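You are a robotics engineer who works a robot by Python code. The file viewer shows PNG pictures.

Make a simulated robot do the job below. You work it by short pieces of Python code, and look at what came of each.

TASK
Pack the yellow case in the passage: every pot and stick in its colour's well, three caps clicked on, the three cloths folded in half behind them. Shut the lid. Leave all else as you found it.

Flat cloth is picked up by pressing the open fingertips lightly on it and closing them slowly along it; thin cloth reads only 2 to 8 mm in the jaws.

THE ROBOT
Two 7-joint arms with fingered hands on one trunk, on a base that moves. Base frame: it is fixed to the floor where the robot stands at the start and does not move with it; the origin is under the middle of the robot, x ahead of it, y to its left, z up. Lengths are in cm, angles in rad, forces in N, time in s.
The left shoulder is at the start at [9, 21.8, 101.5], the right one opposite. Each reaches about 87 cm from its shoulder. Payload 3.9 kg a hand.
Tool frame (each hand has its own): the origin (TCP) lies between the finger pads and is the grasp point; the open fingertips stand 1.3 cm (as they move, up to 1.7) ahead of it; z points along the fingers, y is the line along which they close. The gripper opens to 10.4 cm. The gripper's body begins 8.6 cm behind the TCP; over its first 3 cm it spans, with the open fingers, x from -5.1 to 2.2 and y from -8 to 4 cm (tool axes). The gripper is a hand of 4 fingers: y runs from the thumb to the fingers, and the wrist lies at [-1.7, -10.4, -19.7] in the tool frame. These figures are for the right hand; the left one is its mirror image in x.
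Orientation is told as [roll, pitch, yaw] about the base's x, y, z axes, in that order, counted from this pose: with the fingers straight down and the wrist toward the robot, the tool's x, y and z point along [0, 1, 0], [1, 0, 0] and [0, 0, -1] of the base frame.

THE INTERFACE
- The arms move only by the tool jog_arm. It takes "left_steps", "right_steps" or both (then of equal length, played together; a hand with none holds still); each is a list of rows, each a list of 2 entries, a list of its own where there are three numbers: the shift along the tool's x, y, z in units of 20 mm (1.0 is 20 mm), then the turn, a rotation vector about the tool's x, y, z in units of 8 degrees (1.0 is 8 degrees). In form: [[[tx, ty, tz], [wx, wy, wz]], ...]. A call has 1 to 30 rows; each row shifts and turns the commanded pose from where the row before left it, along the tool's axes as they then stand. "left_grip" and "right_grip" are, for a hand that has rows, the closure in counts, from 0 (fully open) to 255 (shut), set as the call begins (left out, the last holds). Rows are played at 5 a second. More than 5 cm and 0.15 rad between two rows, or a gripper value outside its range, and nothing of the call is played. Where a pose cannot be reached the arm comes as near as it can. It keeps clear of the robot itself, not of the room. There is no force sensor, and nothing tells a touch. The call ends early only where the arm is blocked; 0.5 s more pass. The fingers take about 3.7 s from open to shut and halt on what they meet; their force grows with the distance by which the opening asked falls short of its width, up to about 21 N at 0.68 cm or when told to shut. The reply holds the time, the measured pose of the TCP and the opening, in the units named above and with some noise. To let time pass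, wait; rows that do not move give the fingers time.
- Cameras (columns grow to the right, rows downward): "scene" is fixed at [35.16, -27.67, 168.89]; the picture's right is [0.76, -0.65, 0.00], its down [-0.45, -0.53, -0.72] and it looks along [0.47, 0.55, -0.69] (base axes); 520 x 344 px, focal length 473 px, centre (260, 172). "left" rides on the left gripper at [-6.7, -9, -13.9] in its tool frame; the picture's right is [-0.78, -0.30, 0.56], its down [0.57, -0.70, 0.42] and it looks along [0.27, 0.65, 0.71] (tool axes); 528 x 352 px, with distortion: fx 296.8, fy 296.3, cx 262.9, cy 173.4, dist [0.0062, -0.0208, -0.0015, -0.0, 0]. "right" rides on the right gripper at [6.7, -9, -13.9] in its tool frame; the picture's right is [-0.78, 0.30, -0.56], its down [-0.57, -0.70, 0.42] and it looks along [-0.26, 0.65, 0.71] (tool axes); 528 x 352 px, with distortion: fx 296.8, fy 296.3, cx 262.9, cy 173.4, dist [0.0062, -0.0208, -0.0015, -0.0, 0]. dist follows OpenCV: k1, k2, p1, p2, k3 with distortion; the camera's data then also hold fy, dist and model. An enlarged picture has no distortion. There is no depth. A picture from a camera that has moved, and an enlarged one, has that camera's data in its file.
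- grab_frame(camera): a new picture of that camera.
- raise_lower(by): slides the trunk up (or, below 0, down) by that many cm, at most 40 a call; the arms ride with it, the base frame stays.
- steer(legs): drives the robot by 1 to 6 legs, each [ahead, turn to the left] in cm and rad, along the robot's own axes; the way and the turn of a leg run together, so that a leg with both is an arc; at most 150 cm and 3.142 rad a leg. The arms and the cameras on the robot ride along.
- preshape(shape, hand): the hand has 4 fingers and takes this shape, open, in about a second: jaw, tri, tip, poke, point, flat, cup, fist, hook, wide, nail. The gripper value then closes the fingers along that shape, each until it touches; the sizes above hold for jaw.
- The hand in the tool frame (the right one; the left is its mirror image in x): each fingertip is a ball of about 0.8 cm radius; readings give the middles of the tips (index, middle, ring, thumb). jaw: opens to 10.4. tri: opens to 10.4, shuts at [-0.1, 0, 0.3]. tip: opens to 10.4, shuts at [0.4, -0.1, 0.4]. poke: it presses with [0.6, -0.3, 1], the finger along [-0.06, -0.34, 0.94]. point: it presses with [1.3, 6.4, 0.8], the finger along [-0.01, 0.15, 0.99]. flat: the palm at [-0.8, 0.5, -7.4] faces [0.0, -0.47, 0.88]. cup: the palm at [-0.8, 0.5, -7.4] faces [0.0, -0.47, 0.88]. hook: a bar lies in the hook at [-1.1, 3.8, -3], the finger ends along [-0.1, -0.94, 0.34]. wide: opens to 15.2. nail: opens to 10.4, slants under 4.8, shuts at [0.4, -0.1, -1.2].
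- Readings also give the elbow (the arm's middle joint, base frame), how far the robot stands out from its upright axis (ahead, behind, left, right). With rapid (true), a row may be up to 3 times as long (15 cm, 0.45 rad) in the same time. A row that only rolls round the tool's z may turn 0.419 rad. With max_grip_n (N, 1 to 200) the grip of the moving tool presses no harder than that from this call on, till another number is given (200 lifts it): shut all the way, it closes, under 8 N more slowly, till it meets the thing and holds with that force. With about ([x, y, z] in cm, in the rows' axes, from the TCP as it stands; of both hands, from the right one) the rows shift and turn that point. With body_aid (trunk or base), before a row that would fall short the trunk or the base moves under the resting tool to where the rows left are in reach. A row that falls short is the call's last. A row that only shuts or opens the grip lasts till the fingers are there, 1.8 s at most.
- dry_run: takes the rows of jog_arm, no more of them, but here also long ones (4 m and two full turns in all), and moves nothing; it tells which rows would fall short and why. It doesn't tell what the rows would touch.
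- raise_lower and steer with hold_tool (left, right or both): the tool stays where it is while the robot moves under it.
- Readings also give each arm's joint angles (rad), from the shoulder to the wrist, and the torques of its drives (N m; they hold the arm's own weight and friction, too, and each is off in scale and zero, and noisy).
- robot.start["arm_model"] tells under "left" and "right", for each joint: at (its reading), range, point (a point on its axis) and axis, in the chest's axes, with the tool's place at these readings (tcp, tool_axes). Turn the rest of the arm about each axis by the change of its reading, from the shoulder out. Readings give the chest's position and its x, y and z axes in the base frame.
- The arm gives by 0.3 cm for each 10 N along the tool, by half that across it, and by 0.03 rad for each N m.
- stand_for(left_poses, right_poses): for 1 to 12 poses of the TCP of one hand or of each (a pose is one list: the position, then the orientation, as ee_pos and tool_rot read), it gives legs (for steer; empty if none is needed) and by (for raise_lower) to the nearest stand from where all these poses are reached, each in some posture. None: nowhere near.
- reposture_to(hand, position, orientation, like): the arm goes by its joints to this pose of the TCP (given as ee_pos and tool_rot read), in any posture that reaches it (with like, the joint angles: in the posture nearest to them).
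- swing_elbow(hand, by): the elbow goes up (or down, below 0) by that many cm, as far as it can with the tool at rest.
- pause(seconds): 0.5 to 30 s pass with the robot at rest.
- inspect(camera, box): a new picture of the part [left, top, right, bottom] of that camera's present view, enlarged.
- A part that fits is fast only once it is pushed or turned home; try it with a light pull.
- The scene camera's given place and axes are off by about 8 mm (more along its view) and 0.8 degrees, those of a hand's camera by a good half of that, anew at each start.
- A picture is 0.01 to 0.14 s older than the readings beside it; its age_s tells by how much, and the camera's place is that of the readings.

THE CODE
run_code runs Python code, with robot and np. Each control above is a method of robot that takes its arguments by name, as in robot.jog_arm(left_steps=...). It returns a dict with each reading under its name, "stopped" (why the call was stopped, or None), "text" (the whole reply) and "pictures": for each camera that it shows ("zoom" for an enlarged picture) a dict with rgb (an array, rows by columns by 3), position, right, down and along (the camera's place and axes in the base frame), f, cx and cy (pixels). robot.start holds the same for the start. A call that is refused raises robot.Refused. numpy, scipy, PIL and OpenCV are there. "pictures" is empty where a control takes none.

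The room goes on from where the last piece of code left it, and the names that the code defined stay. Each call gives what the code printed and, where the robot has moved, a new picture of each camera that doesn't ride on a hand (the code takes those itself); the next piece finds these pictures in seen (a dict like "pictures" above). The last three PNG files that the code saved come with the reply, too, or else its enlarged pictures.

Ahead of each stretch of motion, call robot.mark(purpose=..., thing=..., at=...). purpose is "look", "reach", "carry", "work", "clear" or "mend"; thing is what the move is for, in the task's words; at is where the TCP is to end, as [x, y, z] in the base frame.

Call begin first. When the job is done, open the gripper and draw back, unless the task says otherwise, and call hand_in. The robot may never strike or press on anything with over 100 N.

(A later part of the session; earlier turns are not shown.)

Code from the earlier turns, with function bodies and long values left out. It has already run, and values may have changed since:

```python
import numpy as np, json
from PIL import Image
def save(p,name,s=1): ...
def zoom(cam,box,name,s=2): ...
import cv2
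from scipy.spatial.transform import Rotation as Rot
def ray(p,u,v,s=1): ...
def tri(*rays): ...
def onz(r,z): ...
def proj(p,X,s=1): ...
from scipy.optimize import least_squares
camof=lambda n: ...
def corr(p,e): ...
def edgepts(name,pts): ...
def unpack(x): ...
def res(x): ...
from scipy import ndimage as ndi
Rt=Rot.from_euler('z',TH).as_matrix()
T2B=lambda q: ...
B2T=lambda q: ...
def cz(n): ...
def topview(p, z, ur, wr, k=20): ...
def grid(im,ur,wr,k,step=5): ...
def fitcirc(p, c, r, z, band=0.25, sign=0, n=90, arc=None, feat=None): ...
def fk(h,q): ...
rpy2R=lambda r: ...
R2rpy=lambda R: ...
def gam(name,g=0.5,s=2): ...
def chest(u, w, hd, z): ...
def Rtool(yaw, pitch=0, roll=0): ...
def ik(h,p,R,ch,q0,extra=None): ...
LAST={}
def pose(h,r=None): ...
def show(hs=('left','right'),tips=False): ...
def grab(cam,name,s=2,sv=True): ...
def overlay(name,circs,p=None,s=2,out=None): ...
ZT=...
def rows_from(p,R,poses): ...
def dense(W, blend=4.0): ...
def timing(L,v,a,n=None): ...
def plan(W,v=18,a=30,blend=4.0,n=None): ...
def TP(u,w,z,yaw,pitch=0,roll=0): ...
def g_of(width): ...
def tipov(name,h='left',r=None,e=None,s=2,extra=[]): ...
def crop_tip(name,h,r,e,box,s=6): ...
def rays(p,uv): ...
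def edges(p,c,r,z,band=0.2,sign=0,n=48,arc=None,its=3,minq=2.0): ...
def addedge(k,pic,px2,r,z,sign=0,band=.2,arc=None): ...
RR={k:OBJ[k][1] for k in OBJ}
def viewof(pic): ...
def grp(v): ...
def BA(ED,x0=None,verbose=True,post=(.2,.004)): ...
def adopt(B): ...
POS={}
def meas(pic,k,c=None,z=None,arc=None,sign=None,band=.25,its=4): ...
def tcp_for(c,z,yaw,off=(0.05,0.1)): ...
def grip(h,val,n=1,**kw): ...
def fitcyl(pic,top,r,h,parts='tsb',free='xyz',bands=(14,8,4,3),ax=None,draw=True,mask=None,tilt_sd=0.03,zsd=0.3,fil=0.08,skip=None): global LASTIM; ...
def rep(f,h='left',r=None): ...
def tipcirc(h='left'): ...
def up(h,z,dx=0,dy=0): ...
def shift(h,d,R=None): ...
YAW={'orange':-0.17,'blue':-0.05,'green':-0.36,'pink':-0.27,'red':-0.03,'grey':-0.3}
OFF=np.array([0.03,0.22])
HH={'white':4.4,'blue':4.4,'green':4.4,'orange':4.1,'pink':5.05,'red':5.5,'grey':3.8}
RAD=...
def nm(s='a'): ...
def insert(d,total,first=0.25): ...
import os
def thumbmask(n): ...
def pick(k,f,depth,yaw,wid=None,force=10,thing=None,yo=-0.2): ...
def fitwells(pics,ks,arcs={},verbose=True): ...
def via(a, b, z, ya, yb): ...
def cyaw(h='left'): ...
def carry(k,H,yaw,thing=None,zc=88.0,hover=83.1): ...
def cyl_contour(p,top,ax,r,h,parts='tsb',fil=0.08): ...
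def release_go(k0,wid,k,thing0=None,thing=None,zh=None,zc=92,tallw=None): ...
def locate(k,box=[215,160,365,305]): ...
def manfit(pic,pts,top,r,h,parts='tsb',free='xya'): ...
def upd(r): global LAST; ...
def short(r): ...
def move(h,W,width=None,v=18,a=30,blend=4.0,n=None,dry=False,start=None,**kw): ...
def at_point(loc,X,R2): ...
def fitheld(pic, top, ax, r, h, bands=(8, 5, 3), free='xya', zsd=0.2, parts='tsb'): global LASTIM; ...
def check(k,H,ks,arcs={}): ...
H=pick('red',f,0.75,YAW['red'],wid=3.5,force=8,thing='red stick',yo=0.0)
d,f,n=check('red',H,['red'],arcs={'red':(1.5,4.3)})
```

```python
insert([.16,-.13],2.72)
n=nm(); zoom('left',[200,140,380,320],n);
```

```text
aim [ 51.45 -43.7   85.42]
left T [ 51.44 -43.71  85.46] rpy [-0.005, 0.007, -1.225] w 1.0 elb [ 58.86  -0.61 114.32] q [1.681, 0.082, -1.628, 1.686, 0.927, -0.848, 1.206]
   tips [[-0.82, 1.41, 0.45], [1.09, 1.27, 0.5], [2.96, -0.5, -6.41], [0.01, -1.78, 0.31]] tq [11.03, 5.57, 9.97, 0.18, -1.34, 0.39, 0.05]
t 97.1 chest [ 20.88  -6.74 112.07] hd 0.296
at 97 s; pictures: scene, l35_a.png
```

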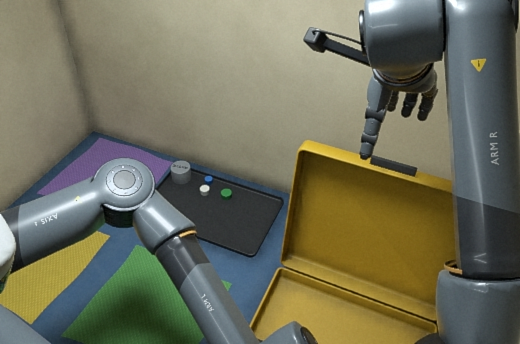

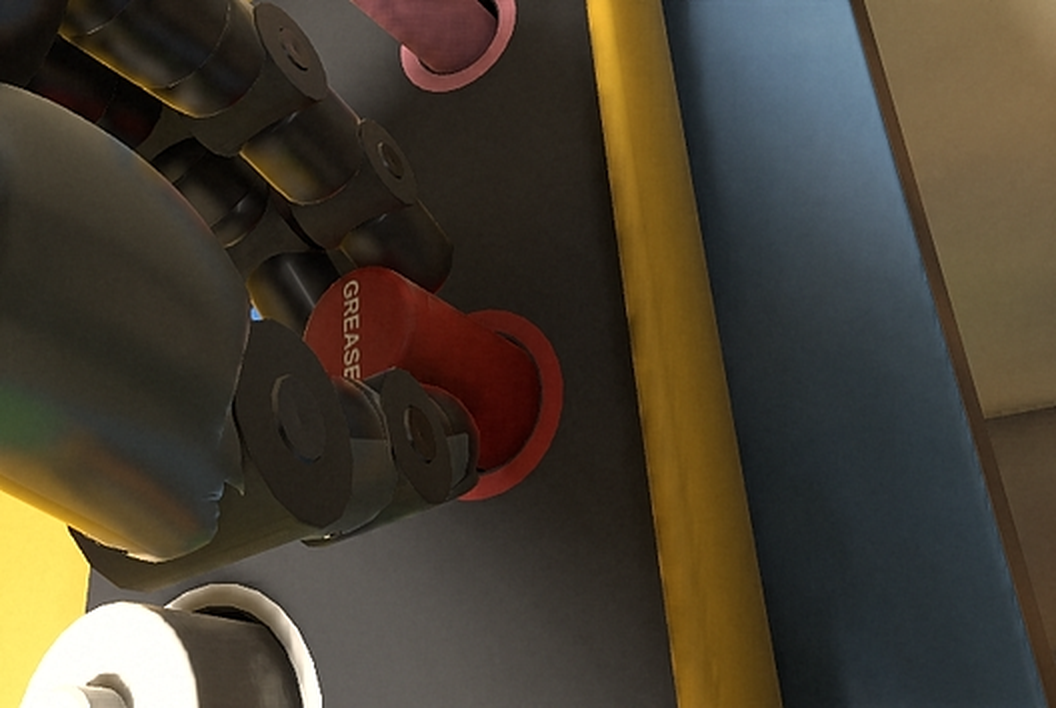

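```python
for pic,pts in [('l25_a',[(400,38),(430,8)]),('l20_a',[(385,35),(200,275)]),('l3',[(745,2),(600,190)])]:
    print(pic,[B2T(onz(ray(cz(pic),*a,2),79.8)) for a in pts])
YAW['grey']=-0.02
f=release_go('red',3.5,'grey',thing0='red stick',zh=90.5)
grab('left','l37');
```

```text
l25_a [array([101.67,  -4.22,  79.8 ]), array([101.6 ,  -5.23,  79.8 ])]
l20_a [array([101.73, -10.9 ,  79.8 ]), array([101.62,  -3.77,  79.8 ])]
l3 [array([101.7, -32.5,  79.8]), array([101.18, -17.48,  79.8 ])]
left T [94.73 13.94 90.36] rpy [-0.003, -0.003, -0.017] w 3.6 elb [ 54.52  32.7  118.61] q [1.468, 1.307, -1.682, 1.656, 1.145, -0.784, 1.079]
t 104.1 chest [ 20.88  -6.7  112.13] hd 0.296
top T [94.66 14.03 84.11] bot T [94.66 14.03 80.25] ax [-0.0, 0.0, 1.0] r 2.550 h 3.859 (96, 112) | tool top [ 0.11 -0.09  6.25] bot [ 0.12 -0.1  10.11]
top T [94.7  14.06 84.03] bot T [94.7  14.06 80.15] ax [-0.0, 0.0, 1.0] r 2.560 h 3.875 (96, 112) | tool top [ 0.14 -0.05  6.33] bot [ 0.15 -0.07 10.21]
at 104 s; pictures: scene, l36_a.png, l37_a_f.png, l37.png
```

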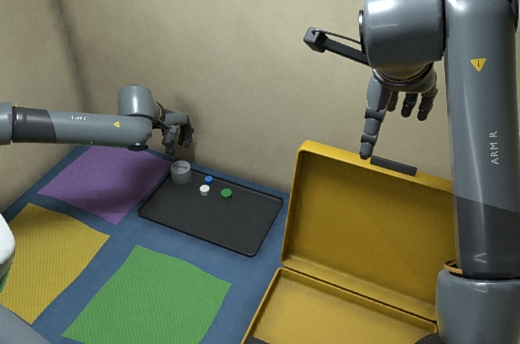

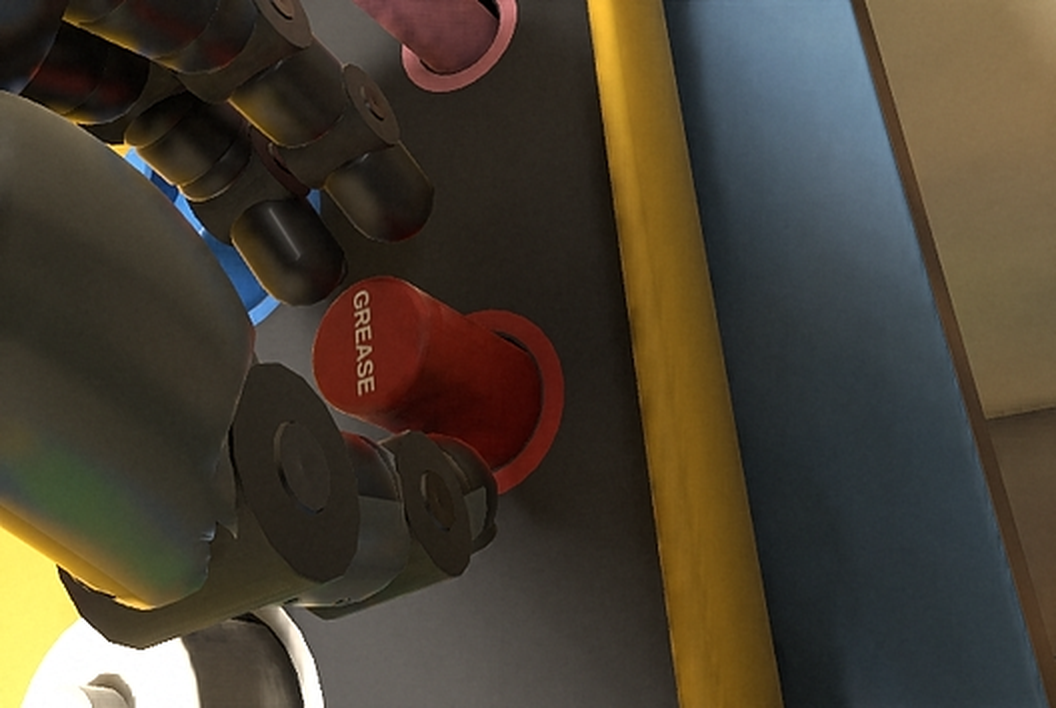

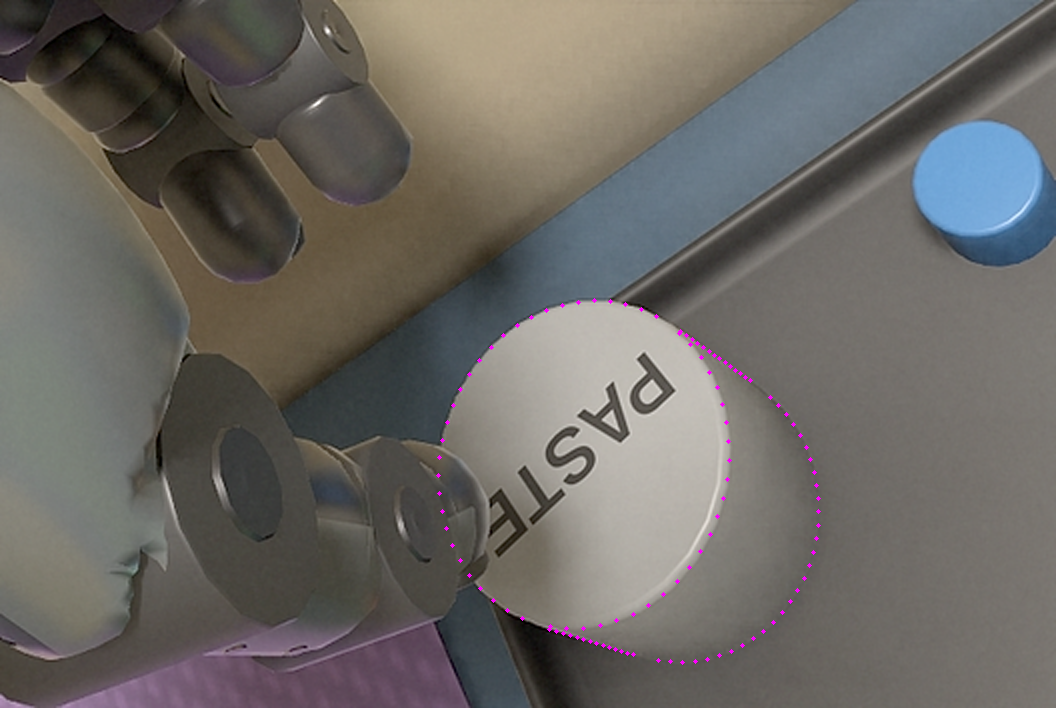

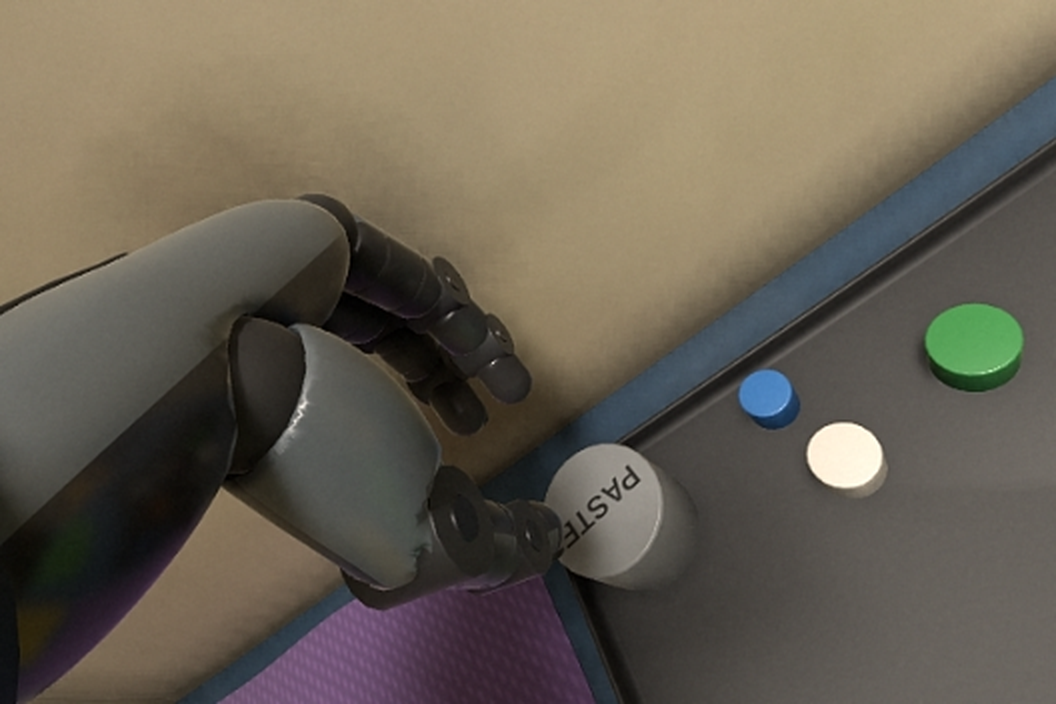

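```python
def pick(k,f,depth,yaw,wid=None,force=10,thing=None,yo=0.0,v=10):
    top=B2T(f['top']); tgt=tcp_for(top[:2],top[2]-depth+0.35,yaw,(0.08,yo))
    robot.mark(purpose='reach',thing=thing or k+' pot',at=tgt[0].tolist())
    r=move('left',[tgt],v=v,width=wid); 
    if short(r): raise Exception('short')
    grip('left',255,max_grip_n=force); show(['left'],True)
    P_,R=pose('left'); n=nm(); zoom('left',[200,150,340,290],n); os.remove(n+'.png')
    print('tipcirc',tipcirc())
    q=P_+R@[0.05,-.1,0]; q[2]=top[2]
    g_=fitcyl(n,q,RAD[k],f['h'],'tsb','xya',bands=(10,6,4,3),skip=thumbmask(n)); rep(g_)
    return dict(top=R.T@(g_['top']-P_),bot=R.T@(g_['bot']-P_),h=f['h'])
for k in('bcap','wcap','gcap'): meas('l37',k,c=POS[k]+OFF)
H=pick('grey',f,0.48,YAW['grey'],wid=6.3,v=4.5,yo=-.1)
WOFF=np.array([.2,-.02])
carry('grey',H,-1.15)
d,f,n=check('grey',H,['grey'],arcs={'grey':(1.7,4.1)})
```

```text
bcap: at z=81.53 c=[96.2   6.63] r=0.995 n=72 | by radius [96.27  6.63 81.38]
wcap: at z=81.53 c=[92.59  5.8 ] r=1.193 n=72 | by radius [92.6   5.8  81.51]
gcap: at z=81.53 c=[93.67  0.09] r=1.353 n=72 | by radius [93.7   0.07 81.47]
left T [94.88 13.96 83.95] rpy [-0.002, -0.003, -0.017] w 4.32 elb [ 55.41  32.05 115.5 ] q [1.346, 1.237, -1.695, 1.592, 1.007, -0.695, 1.173]
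   tips [[-0.9, 2.93, 0.39], [1.04, 2.84, 0.44], [2.98, -0.7, -5.91], [0.04, -3.03, 0.35]] tq [14.76, 7.06, 9.41, -0.69, -1.07, 0.3, -0.02]
t 107.6 chest [ 20.89  -6.69 112.13] hd 0.296
tipcirc [-0.06  0.01  3.04]
top T [95.16 14.08 84.03] bot T [95.09 14.05 80.15] ax [0.02, 0.006, 1.0] r 2.550 h 3.875 (50, 88) | tool top [ 0.12  0.29 -0.07] bot [0.11 0.2  3.8 ]
left T [ 56.85 -28.17  86.84] rpy [-0.002, -0.002, -1.155] w 4.28 elb [ 62.24  15.07 115.51] q [1.562, 0.63, -1.669, 2.19, 0.761, -0.876, 1.232]
   tips [[-0.91, 2.94, 0.36], [1.04, 2.84, 0.44], [3.03, -0.51, -6.26], [0.04, -3.03, 0.35]] tq [11.49, 4.13, 9.48, 1.34, -1.42, 0.38, 0.04]
t 112.5 chest [ 20.89  -6.73 112.17] hd 0.296
wells [('grey', 60), ('grey', 60)] [0.168, -0.01, -0.059, 0.0, 0.0, 0.0] rms 0.008
top T [ 57.01 -28.42  86.88] bot T [ 56.93 -28.32  83.01] ax [0.023, -0.026, 0.999] r 2.550 h 3.875 (51, 88) | tool top [ 0.04  0.29 -0.04] bot [0.01 0.16 3.83]
well [ 57.22 -28.5   82.37] delta [ 0.28 -0.17 -0.64]
at 112 s; pictures: scene, l38_a_f.png, l39_a_f.png
```

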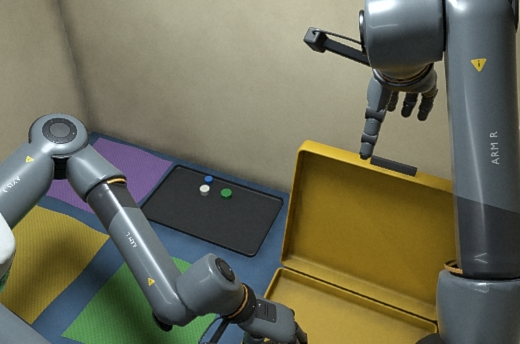

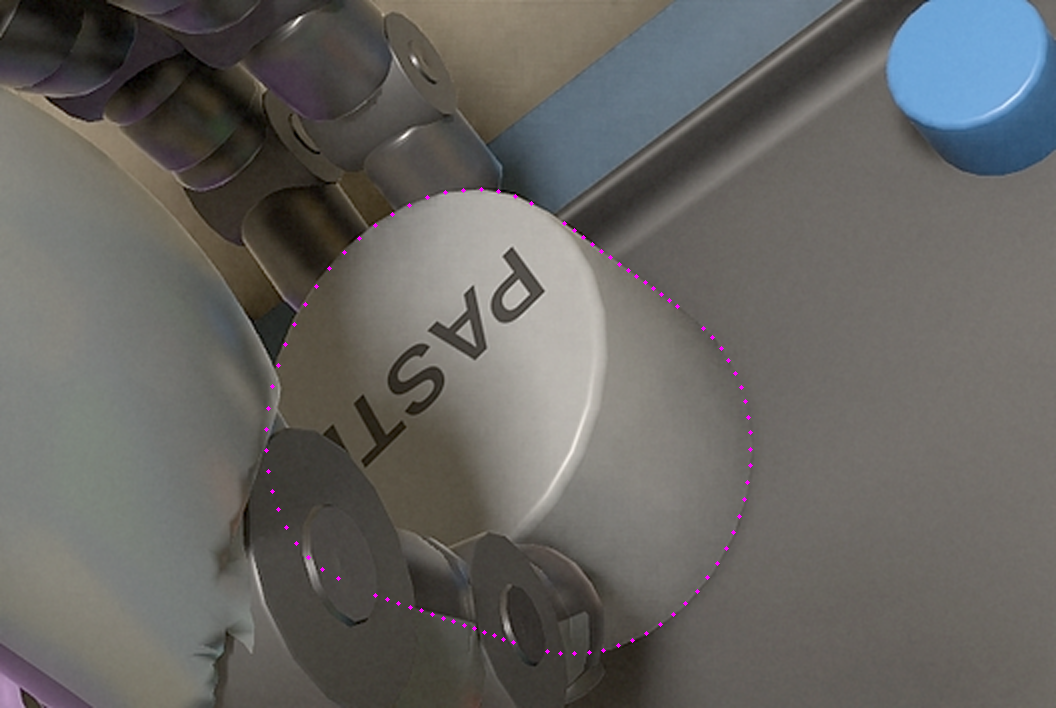

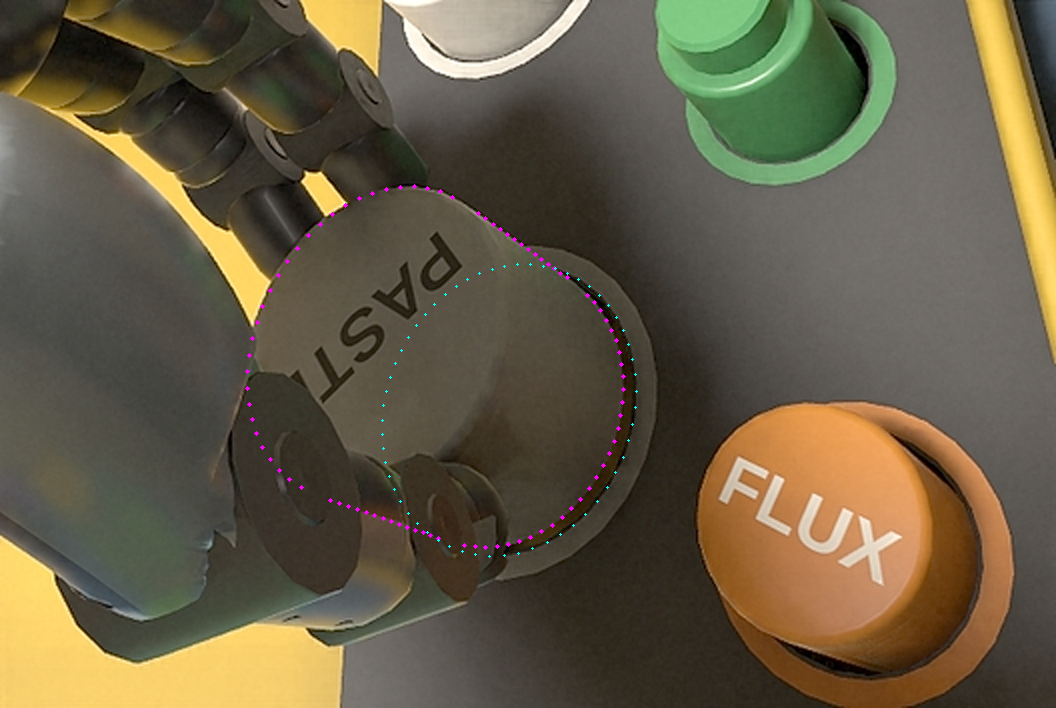

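```python
insert([.31,-.19],2.8,first=.2)
n=nm(); zoom('left',[200,140,380,320],n);
```

```text
aim [ 57.16 -28.36  84.04]
left T [ 57.14 -28.36  84.08] rpy [-0.002, 0.0, -1.157] w 4.28 elb [ 62.27  14.73 113.38] q [1.503, 0.597, -1.702, 2.142, 0.686, -0.86, 1.237]
   tips [[-0.91, 2.94, 0.36], [1.04, 2.84, 0.44], [3.03, -0.51, -6.26], [0.04, -3.03, 0.35]] tq [12.03, 4.28, 9.85, 2.22, -1.42, 0.38, 0.0]
t 113.9 chest [ 20.89  -6.72 112.17] hd 0.296
at 114 s; pictures: scene, l40_a.png
```

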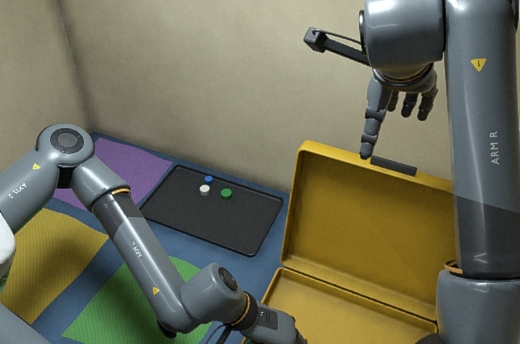

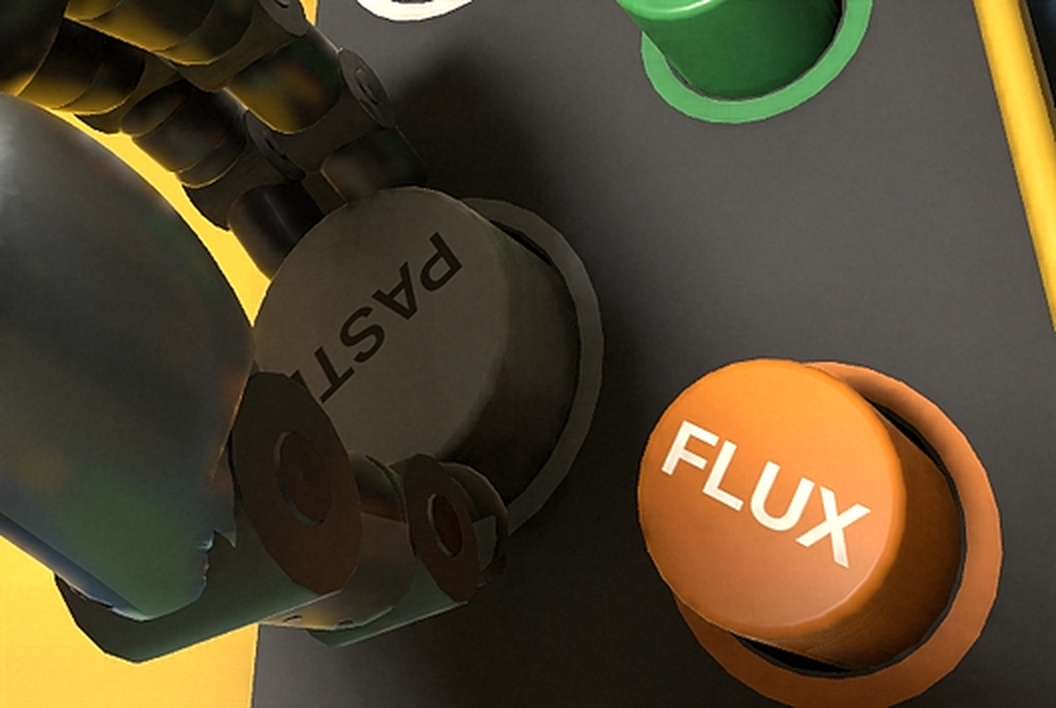

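```python
POS['gcap']=np.array([93.68,0.08])-OFF;POS['wcap']=np.array([92.59,5.8])-OFF;POS['bcap']=np.array([96.22,6.63])-OFF
for k in('gcap','wcap','bcap'): HH[k]=1.35; ZT[k]=81.5
RAD['gcap']=1.37
YAW.update(gcap=-0.22,wcap=-0.13,bcap=-0.11)
f=release_go('grey',5.9,'gcap',thing='green cap',zh=87.5,zc=90.5)
grab('left','l42');
```

```text
left T [93.69  0.12 87.5 ] rpy [0.007, 0.004, -0.221] w 5.88 elb [ 58.92  26.87 116.5 ] q [1.473, 1.049, -1.672, 1.613, 1.075, -0.791, 1.114]
t 119.4 chest [ 20.9   -6.72 111.99] hd 0.296
top T [93.57  0.04 81.81] bot T [93.57  0.04 80.27] ax [0.0, 0.0, 1.0] r 1.370 h 1.541 (108, 112) | tool top [-0.15 -0.08  5.69] bot [-0.16 -0.07  7.23]
top T [93.63  0.07 81.7 ] bot T [93.63  0.07 80.15] ax [0.0, 0.0, 1.0] r 1.378 h 1.546 (108, 112) | tool top [-0.11 -0.02  5.8 ] bot [-0.12 -0.02  7.35]
at 119 s; pictures: scene, l41_a.png, l42_a_f.png, l42.png
```

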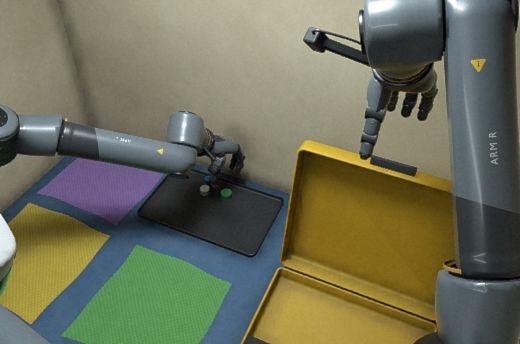

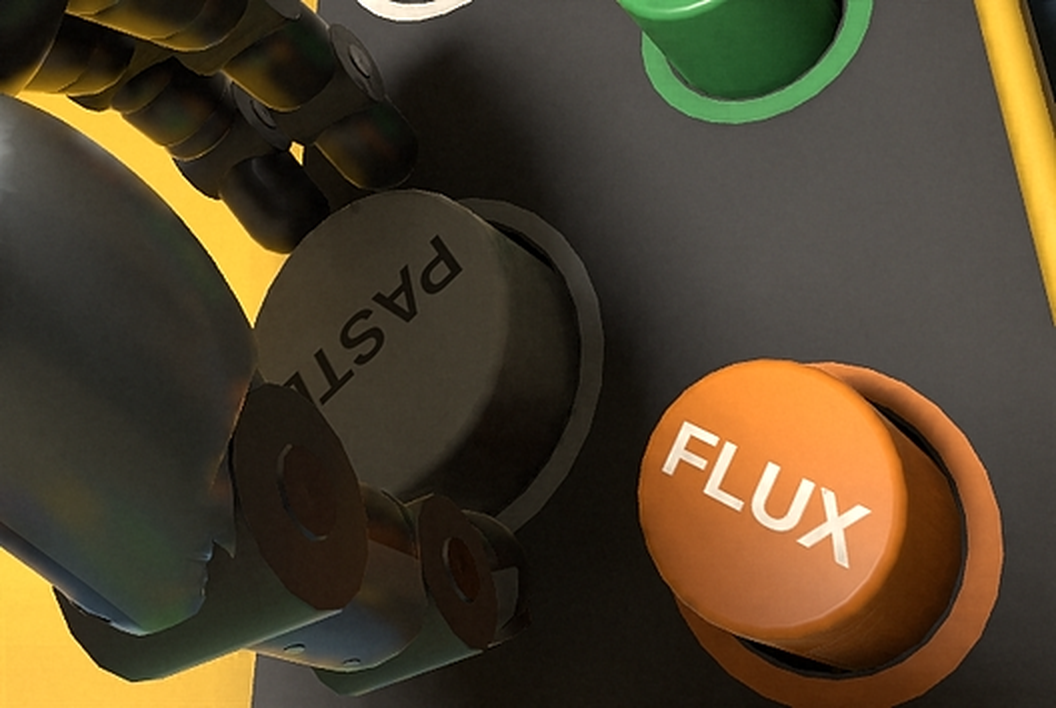

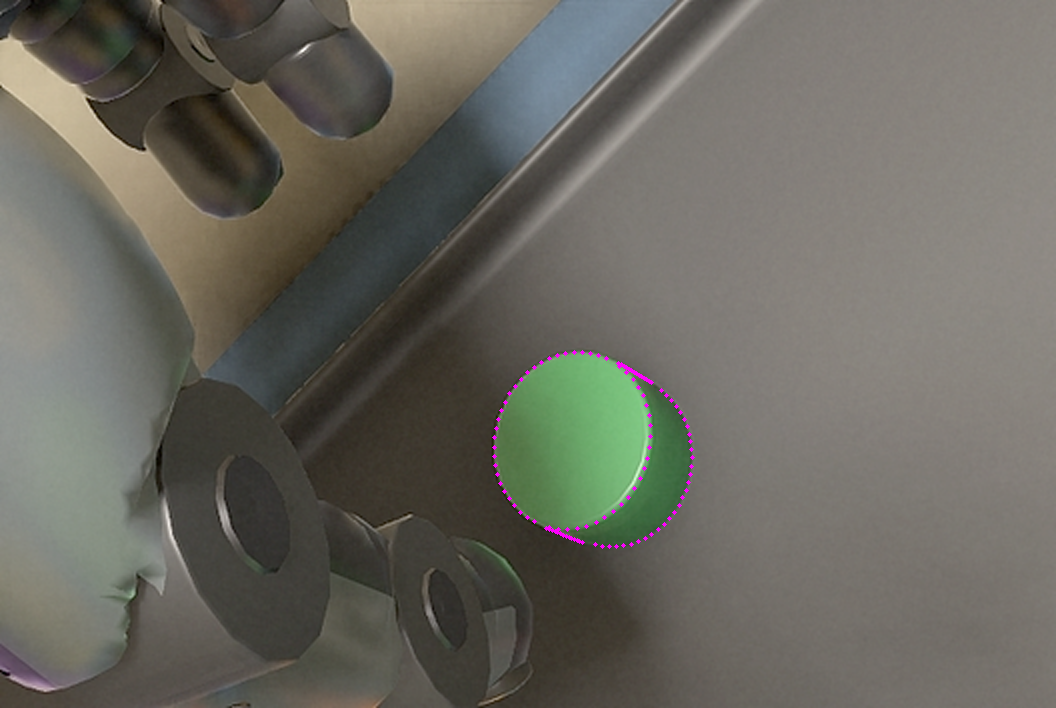

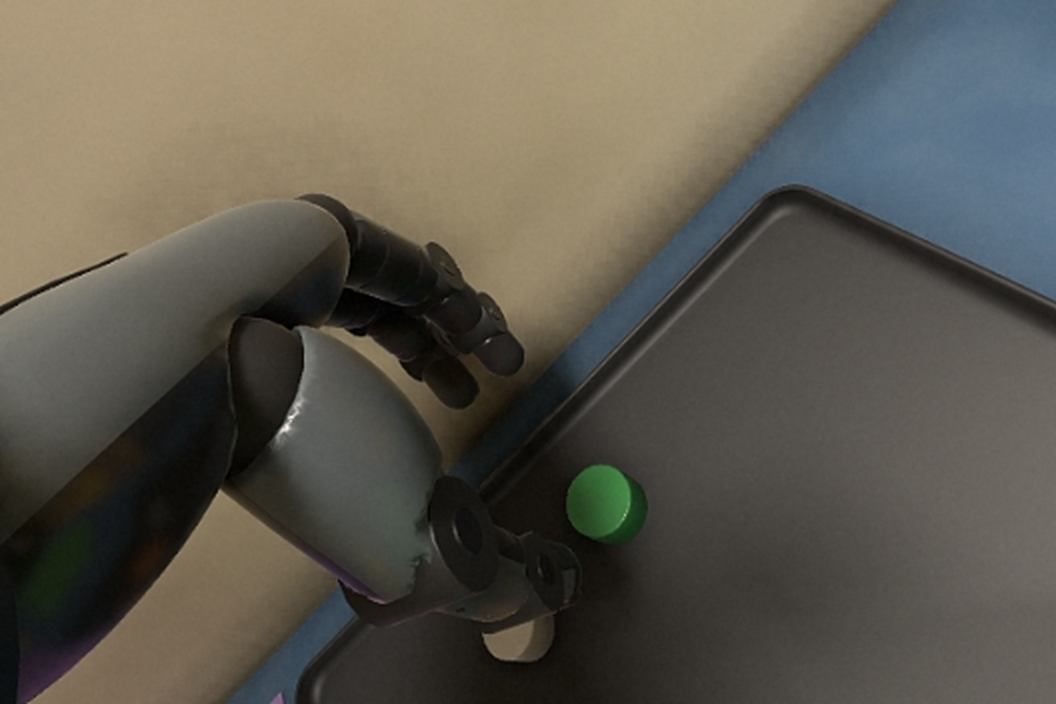

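```python
for zr in(80.6,81.0,81.4):
    print(zr,[np.round(B2T(onz(ray(cz(pic),*a,2),zr))[0],2) for pic,a in [('l42_a',(280,415)),('l42_a',(680,0)),('l25_a',(220,345)),('l25_a',(530,0)),('l37_a',(612,300)),('l37_a',(1050,0)),('l3_a',(165,262)),('l3_a',(375,0)),('l_a',(487,0)),('l_a',(155,487))]])
f['top']=T2B([93.65,.07,81.66]); f['h']=1.5; RAD['gcap']=1.38
H=pick('gcap',f,0.51,YAW['gcap'],wid=4.0,force=20,thing='green cap',v=5,yo=0)
```

```text
80.6 [np.float64(98.73), np.float64(98.85), np.float64(98.65), np.float64(98.74), np.float64(98.56), np.float64(98.63), np.float64(98.58), np.float64(98.65), np.float64(98.8), np.float64(98.73)]
81.0 [np.float64(98.43), np.float64(98.55), np.float64(98.3), np.float64(98.38), np.float64(98.33), np.float64(98.4), np.float64(98.16), np.float64(98.23), np.float64(98.38), np.float64(98.31)]
81.4 [np.float64(98.12), np.float64(98.24), np.float64(97.95), np.float64(98.03), np.float64(98.1), np.float64(98.17), np.float64(97.74), np.float64(97.81), np.float64(97.96), np.float64(97.89)]
left T [93.68  0.01 81.52] rpy [0.0, -0.002, -0.222] w 1.96 elb [ 59.41  26.06 113.51] q [1.374, 0.983, -1.703, 1.545, 0.942, -0.705, 1.203]
   tips [[-0.82, 1.72, 0.37], [1.05, 1.54, 0.36], [2.99, -0.75, -5.64], [0.02, -2.04, 0.27]] tq [15.87, 6.74, 9.47, -0.3, -1.12, 0.33, 0.01]
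t 122.4 chest [ 20.91  -6.7  112.08] hd 0.296
tipcirc [-0.05 -0.08  1.96]
top T [93.74  0.02 81.66] bot T [93.77  0.07 80.16] ax [-0.022, -0.028, 0.999] r 1.380 h 1.500 (45, 88) | tool top [ 0.03  0.05 -0.14] bot [0.08 0.08 1.36]
at 122 s; pictures: scene, l43_a_f.png
```

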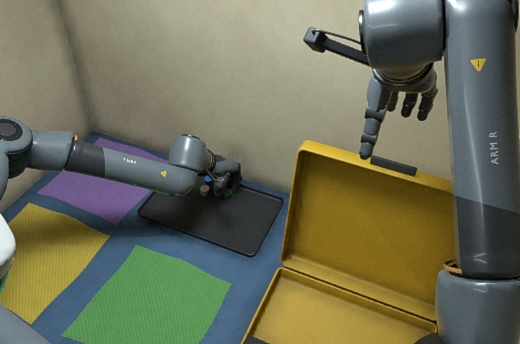

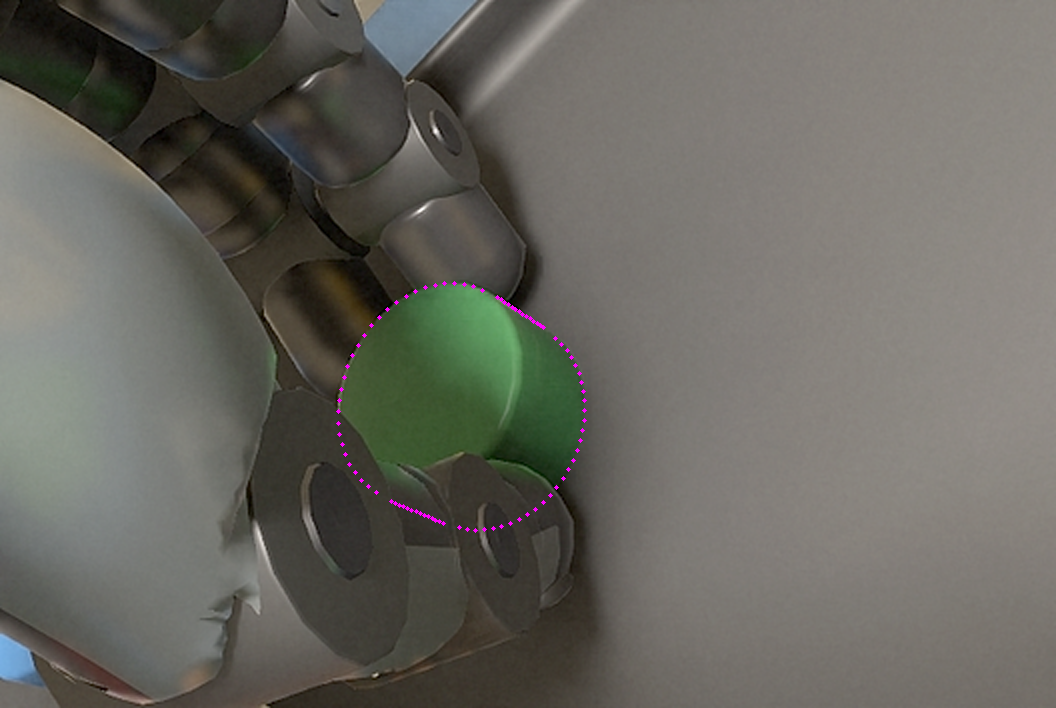

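```python
def carrycap(k,pot,H,yaw,c,thing,zh=89.6):
    tgt=tcp_for(c,zh,yaw,H['bot'][:2]); zc=91.0
    V=via(B2T(pose('left')[0]),c,zc,cyaw(),yaw)
    robot.mark(purpose='carry',thing=thing,at=(tgt[0]-[0,0,3.5]).tolist())
    move('left',[up('left',zc-2),*V,tcp_for(np.array(c)+[1,1],zc,yaw),tgt],blend=[4]+[10]*len(V)+[3],v=20); show(['left'],True)
    n=nm(); zoom('left',[225,170,345,290],n); return n
n=carrycap('gcap','green',H,-1.15,[51.32,-33.58],'green cap')
```

```text
left T [ 51.33 -33.79  89.82] rpy [-0.007, -0.002, -1.147] w 1.82 elb [ 61.74   8.19 117.3 ] q [1.681, 0.422, -1.597, 2.129, 0.852, -0.981, 1.36]
   tips [[-0.82, 1.72, 0.37], [1.14, 1.62, 0.27], [2.95, -0.6, -6.54], [-0.01, -1.91, 0.23]] tq [10.78, 5.73, 9.87, 0.68, -1.34, 0.31, -0.05]
t 126.9 chest [ 20.92  -6.73 111.99] hd 0.296
at 127 s; pictures: scene, l44_a.png
```

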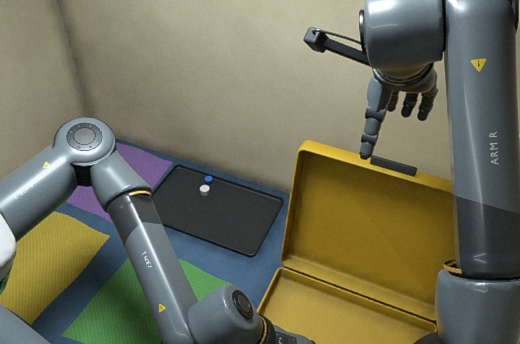

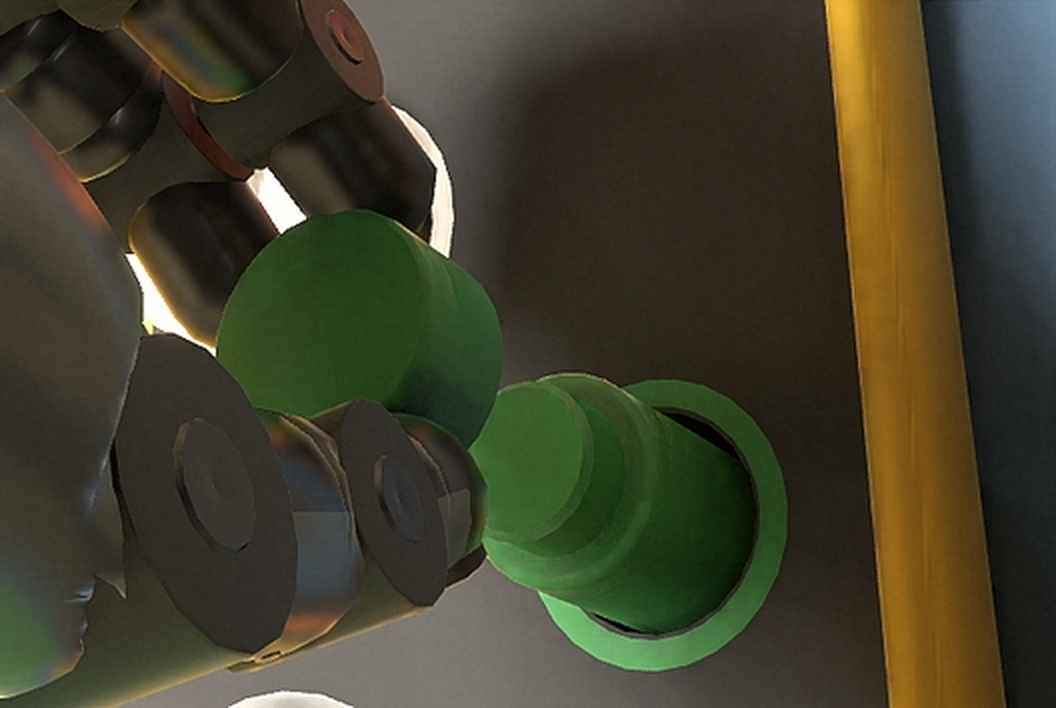

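```python
def circ_from_pts(pic,pts,z,r=None):
    p=cz(pic); Q=np.array([B2T(onz(ray(p,*a,2),z))[:2] for a in pts])
    s=least_squares(lambda x:np.linalg.norm(Q-x[:2],axis=1)-(r or x[2]),[*Q.mean(0),1.2]); return s.x,np.round(np.abs(s.fun).max(),3)
P_,R=pose('left')
fc=fitcyl(n,P_+R@H['top'],1.38,1.5,'tnsb','xya',bands=(8,5,3),skip=thumbmask(n),tilt_sd=.05);rep(fc)
fc2=fitcyl(n,P_+R@H['top'],1.38,1.5,'tsb','xyza',bands=(8,5,3),skip=thumbmask(n),tilt_sd=.05,draw=False);rep(fc2)
im=LASTIM.copy()
e1=edges(cz(n),[51.3,-33.55],1.0,85.5,.2,arc=(1.2,5.0));print('neck',e1['c'],e1['r'],e1['n'])
e2=edges(cz(n),[51.3,-33.55],1.0,84.6,.2,arc=(1.7,4.2));print('neck foot',e2['c'],e2['r'],e2['n'])
e3=edges(cz(n),[51.3,-33.58],1.92,82.27,.2,-1,arc=(1.2,4.6));print('ring',e3['c'],e3['r'],e3['n'])
for e in(e1,e2,e3):
    for u,v in e['px']: cv2.circle(im,(int(u*2+1),int(v*2+1)),2,(0,255,255),-1)
Image.fromarray(im).save(n+'_f.png')
NECK=None
ff=fitcyl(n,T2B([51.3,-33.55,84.6]),1.35,2.2,'ns','xy',bands=(8,5,3),draw=False);rep(ff)
print(circ_from_pts(n,[(540,378),(572,373),(605,380),(488,555),(500,572),(520,587)],84.52,1.35))
```

```text
top T [ 51.36 -33.88  89.96] bot T [ 51.41 -33.85  88.46] ax [-0.032, -0.018, 0.999] r 1.380 h 1.500 (52, 112) | tool top [-0.01  0.1  -0.14] bot [0.06 0.09 1.36]
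top T [ 51.3  -33.83  90.07] bot T [ 51.33 -33.78  88.57] ax [-0.023, -0.031, 0.999] r 1.380 h 1.500 (44, 88) | tool top [-0.05  0.03 -0.25] bot [ 0.01 -0.01  1.25]
neck [ 51.52 -33.63] 0.9944019479002714 32
neck foot [ 51.26 -33.72] 1.1805073714836756 33
ring [ 51.35 -33.61] 1.9224910602895193 48
top T [ 51.47 -33.62  84.6 ] bot T [ 51.47 -33.62  82.4 ] ax [-0.0, -0.0, 1.0] r 1.350 h 2.200 (44, 52) | tool top [ 0.23 -0.11  5.22] bot [ 0.25 -0.11  7.42]
(array([ 51.54, -33.64,   1.2 ]), np.float64(0.044))
at 127 s; pictures: l44_a_f.png
```

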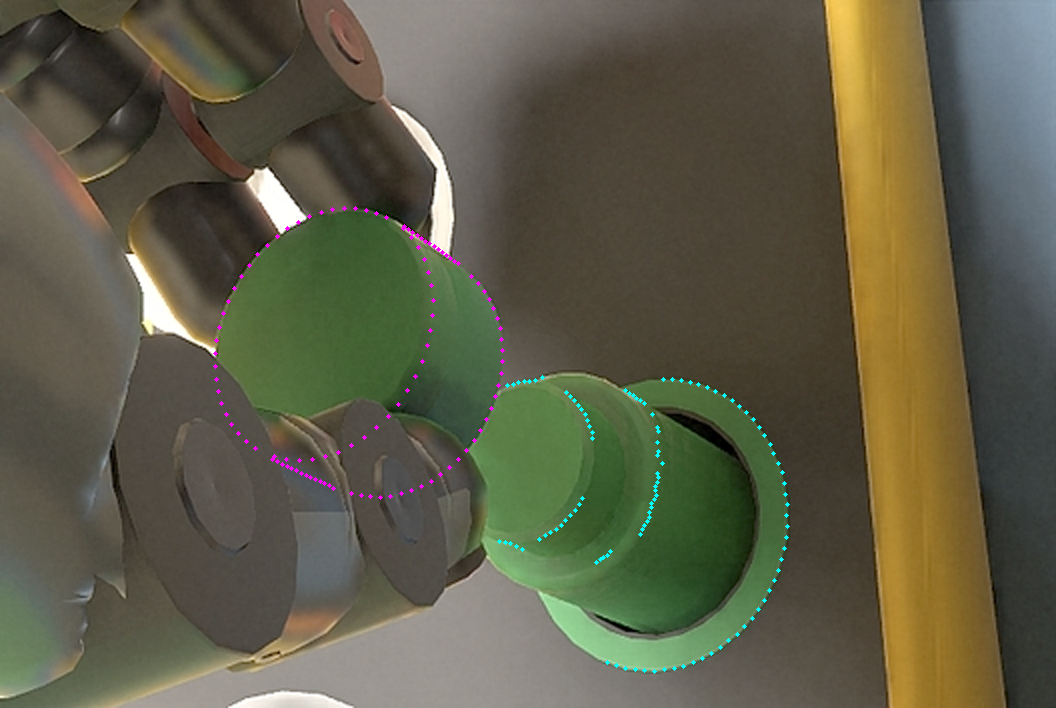

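```python
H['top']=R.T@(fc['top']-P_); H['bot']=R.T@(fc['bot']-P_)
move('left',[shift('left',[.08,.21,-2.65])],v=6); show(['left'],True)
n=nm(); zoom('left',[235,185,325,275],n)
P_,R=pose('left')
fc=fitcyl(n,P_+R@H['top'],1.38,1.5,'tnsb','xya',bands=(6,4,3),skip=thumbmask(n),tilt_sd=.05);rep(fc)
im=LASTIM.copy()
ff=fitcyl(n,T2B([51.48,-33.62,84.6]),1.35,2.2,'ns','xy',bands=(6,4,3),draw=False);rep(ff)
e3=edges(cz(n),[51.3,-33.58],1.92,82.27,.2,-1,arc=(1.2,4.6));print('ring',e3['c'],e3['r'],e3['n'])
for u,v in proj(cz(n),cyl_contour(cz(n),ff['top'],ff['ax'],1.35,2.2,'ns')[0],2): cv2.circle(im,(int(u),int(v)),2,(0,255,255),-1)
Image.fromarray(im).save(n+'_f.png')
```

```text
left T [ 51.38 -33.52  87.14] rpy [-0.007, -0.002, -1.147] w 1.82 elb [ 61.81   8.14 115.4 ] q [1.627, 0.403, -1.646, 2.11, 0.768, -0.969, 1.381]
   tips [[-0.82, 1.72, 0.37], [1.14, 1.62, 0.27], [2.95, -0.6, -6.54], [-0.01, -1.91, 0.23]] tq [10.7, 4.54, 9.44, 1.09, -1.39, 0.25, 0.04]
t 128.0 chest [ 20.91  -6.74 111.99] hd 0.296
top T [ 51.43 -33.64  87.28] bot T [ 51.49 -33.61  85.78] ax [-0.036, -0.024, 0.999] r 1.380 h 1.500 (46, 112) | tool top [-0.    0.13 -0.14] bot [0.07 0.12 1.36]
top T [ 51.46 -33.59  84.6 ] bot T [ 51.46 -33.59  82.4 ] ax [0.0, -0.0, 1.0] r 1.350 h 2.200 (33, 52) | tool top [0.07 0.09 2.54] bot [0.08 0.09 4.74]
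ring [ 51.34 -33.59] 1.919286670467101 38
at 128 s; pictures: scene, l45_a.png, l45_a_f.png
```

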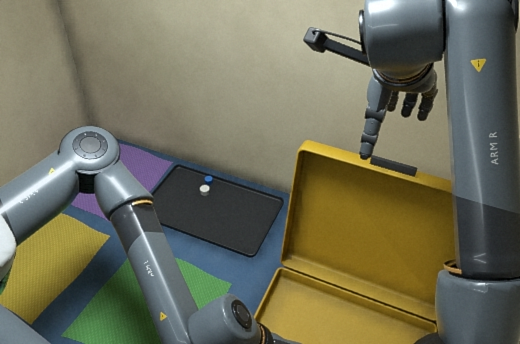

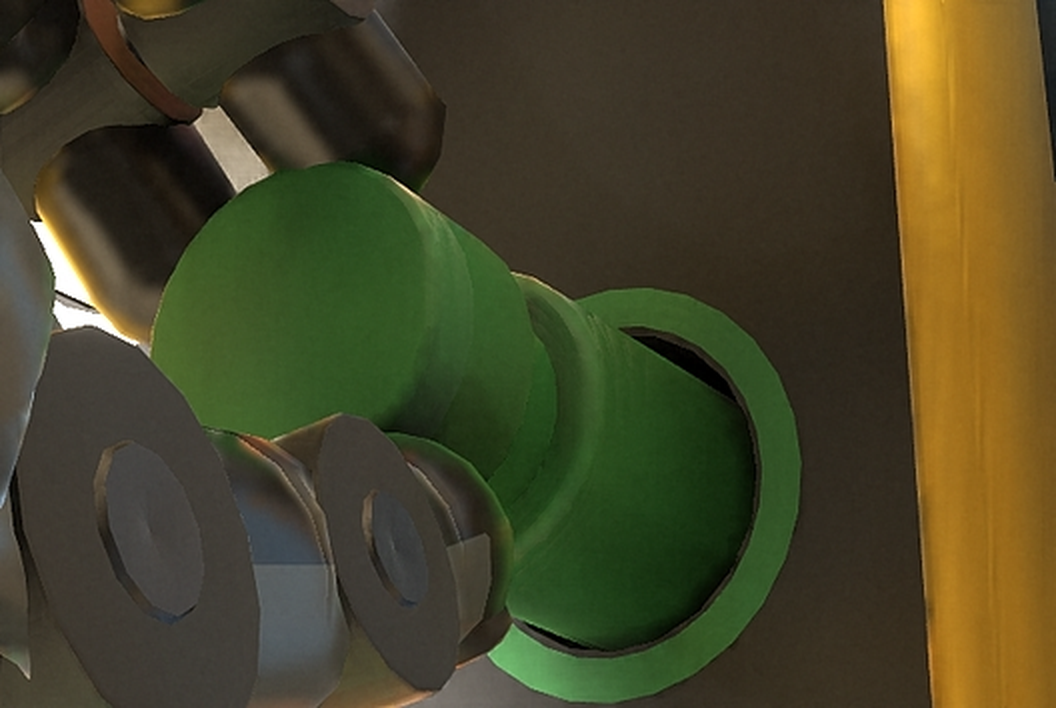

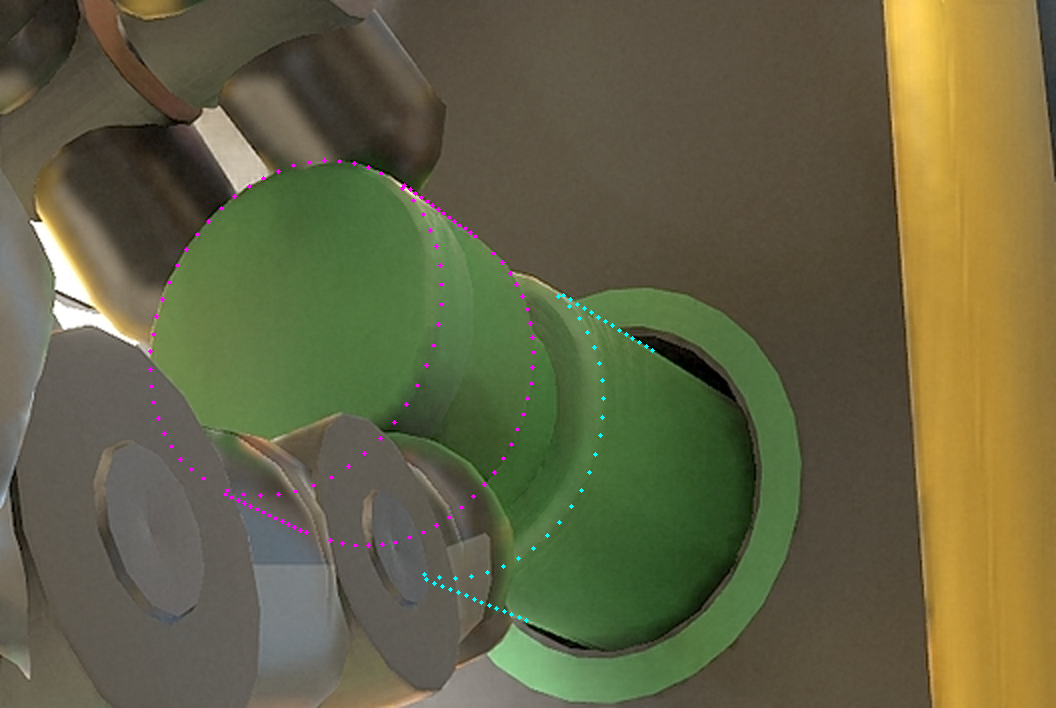

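```python
def jac(h,q):
    p0,R0_,_=fk(h,q); J=np.zeros((6,7))
    for i in range(7):
        d=np.array(q,float); d[i]+=1e-4; p,R,_=fk(h,d); J[:3,i]=(p-p0)/1e-4/100; J[3:,i]=Rot.from_matrix(R@R0_.T).as_rotvec()/1e-4
    return J
def force(h,t0,r=None):
    r=r or LAST; J=jac(h,r[h+'_joint angles'])[:3]; dt=np.array(r[h+'_joint torques'])-t0; w=np.array([1,1,1,1,3,3,3.])
    F=np.linalg.lstsq(J.T*w[:,None],-dt*w,rcond=None)[0]; return B2T(np.array(r['chest axes']).T@F)
t0=np.array(LAST['left_joint torques'])
robot.mark(purpose='work',thing='green cap',at=shift('left',[0,0,-1.2])[0].tolist())
z0=pose('left')[0][2]
move('left',[shift('left',[-.02,.01,-1.75])],v=2.5,a=10); show(['left'],True); print('went',z0-pose('left')[0][2],'F',force('left',t0))
n=nm(); zoom('left',[235,185,325,275],n)
P_,R=pose('left')
fc=fitcyl(n,P_+R@H['top'],1.38,1.5,'tnsb','xyz',bands=(6,4,3),skip=thumbmask(n),zsd=.1);rep(fc)
```

```text
left T [ 51.34 -33.6   85.89] rpy [-0.009, -0.009, -1.148] w 1.96 elb [ 61.94   8.1  114.41] q [1.597, 0.389, -1.669, 2.094, 0.721, -0.96, 1.389]
   tips [[-0.76, 1.6, 0.38], [1.07, 1.37, 0.32], [2.95, -0.6, -6.54], [-0.06, -1.9, 0.25]] tq [8.64, 4.59, 4.78, 1.54, -0.19, -0.19, -0.08]
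t 129.4 chest [ 20.8   -6.66 112.  ] hd 0.296
went 1.25 F [ 0.09 -2.74  7.72]
top T [ 51.45 -33.74  86.02] bot T [ 51.45 -33.74  84.52] ax [-0.0, -0.0, 1.0] r 1.380 h 1.500 (29, 112) | tool top [ 0.04  0.17 -0.13] bot [0.05 0.16 1.37]
at 129 s; pictures: scene, l46_a.png, l46_a_f.png
```

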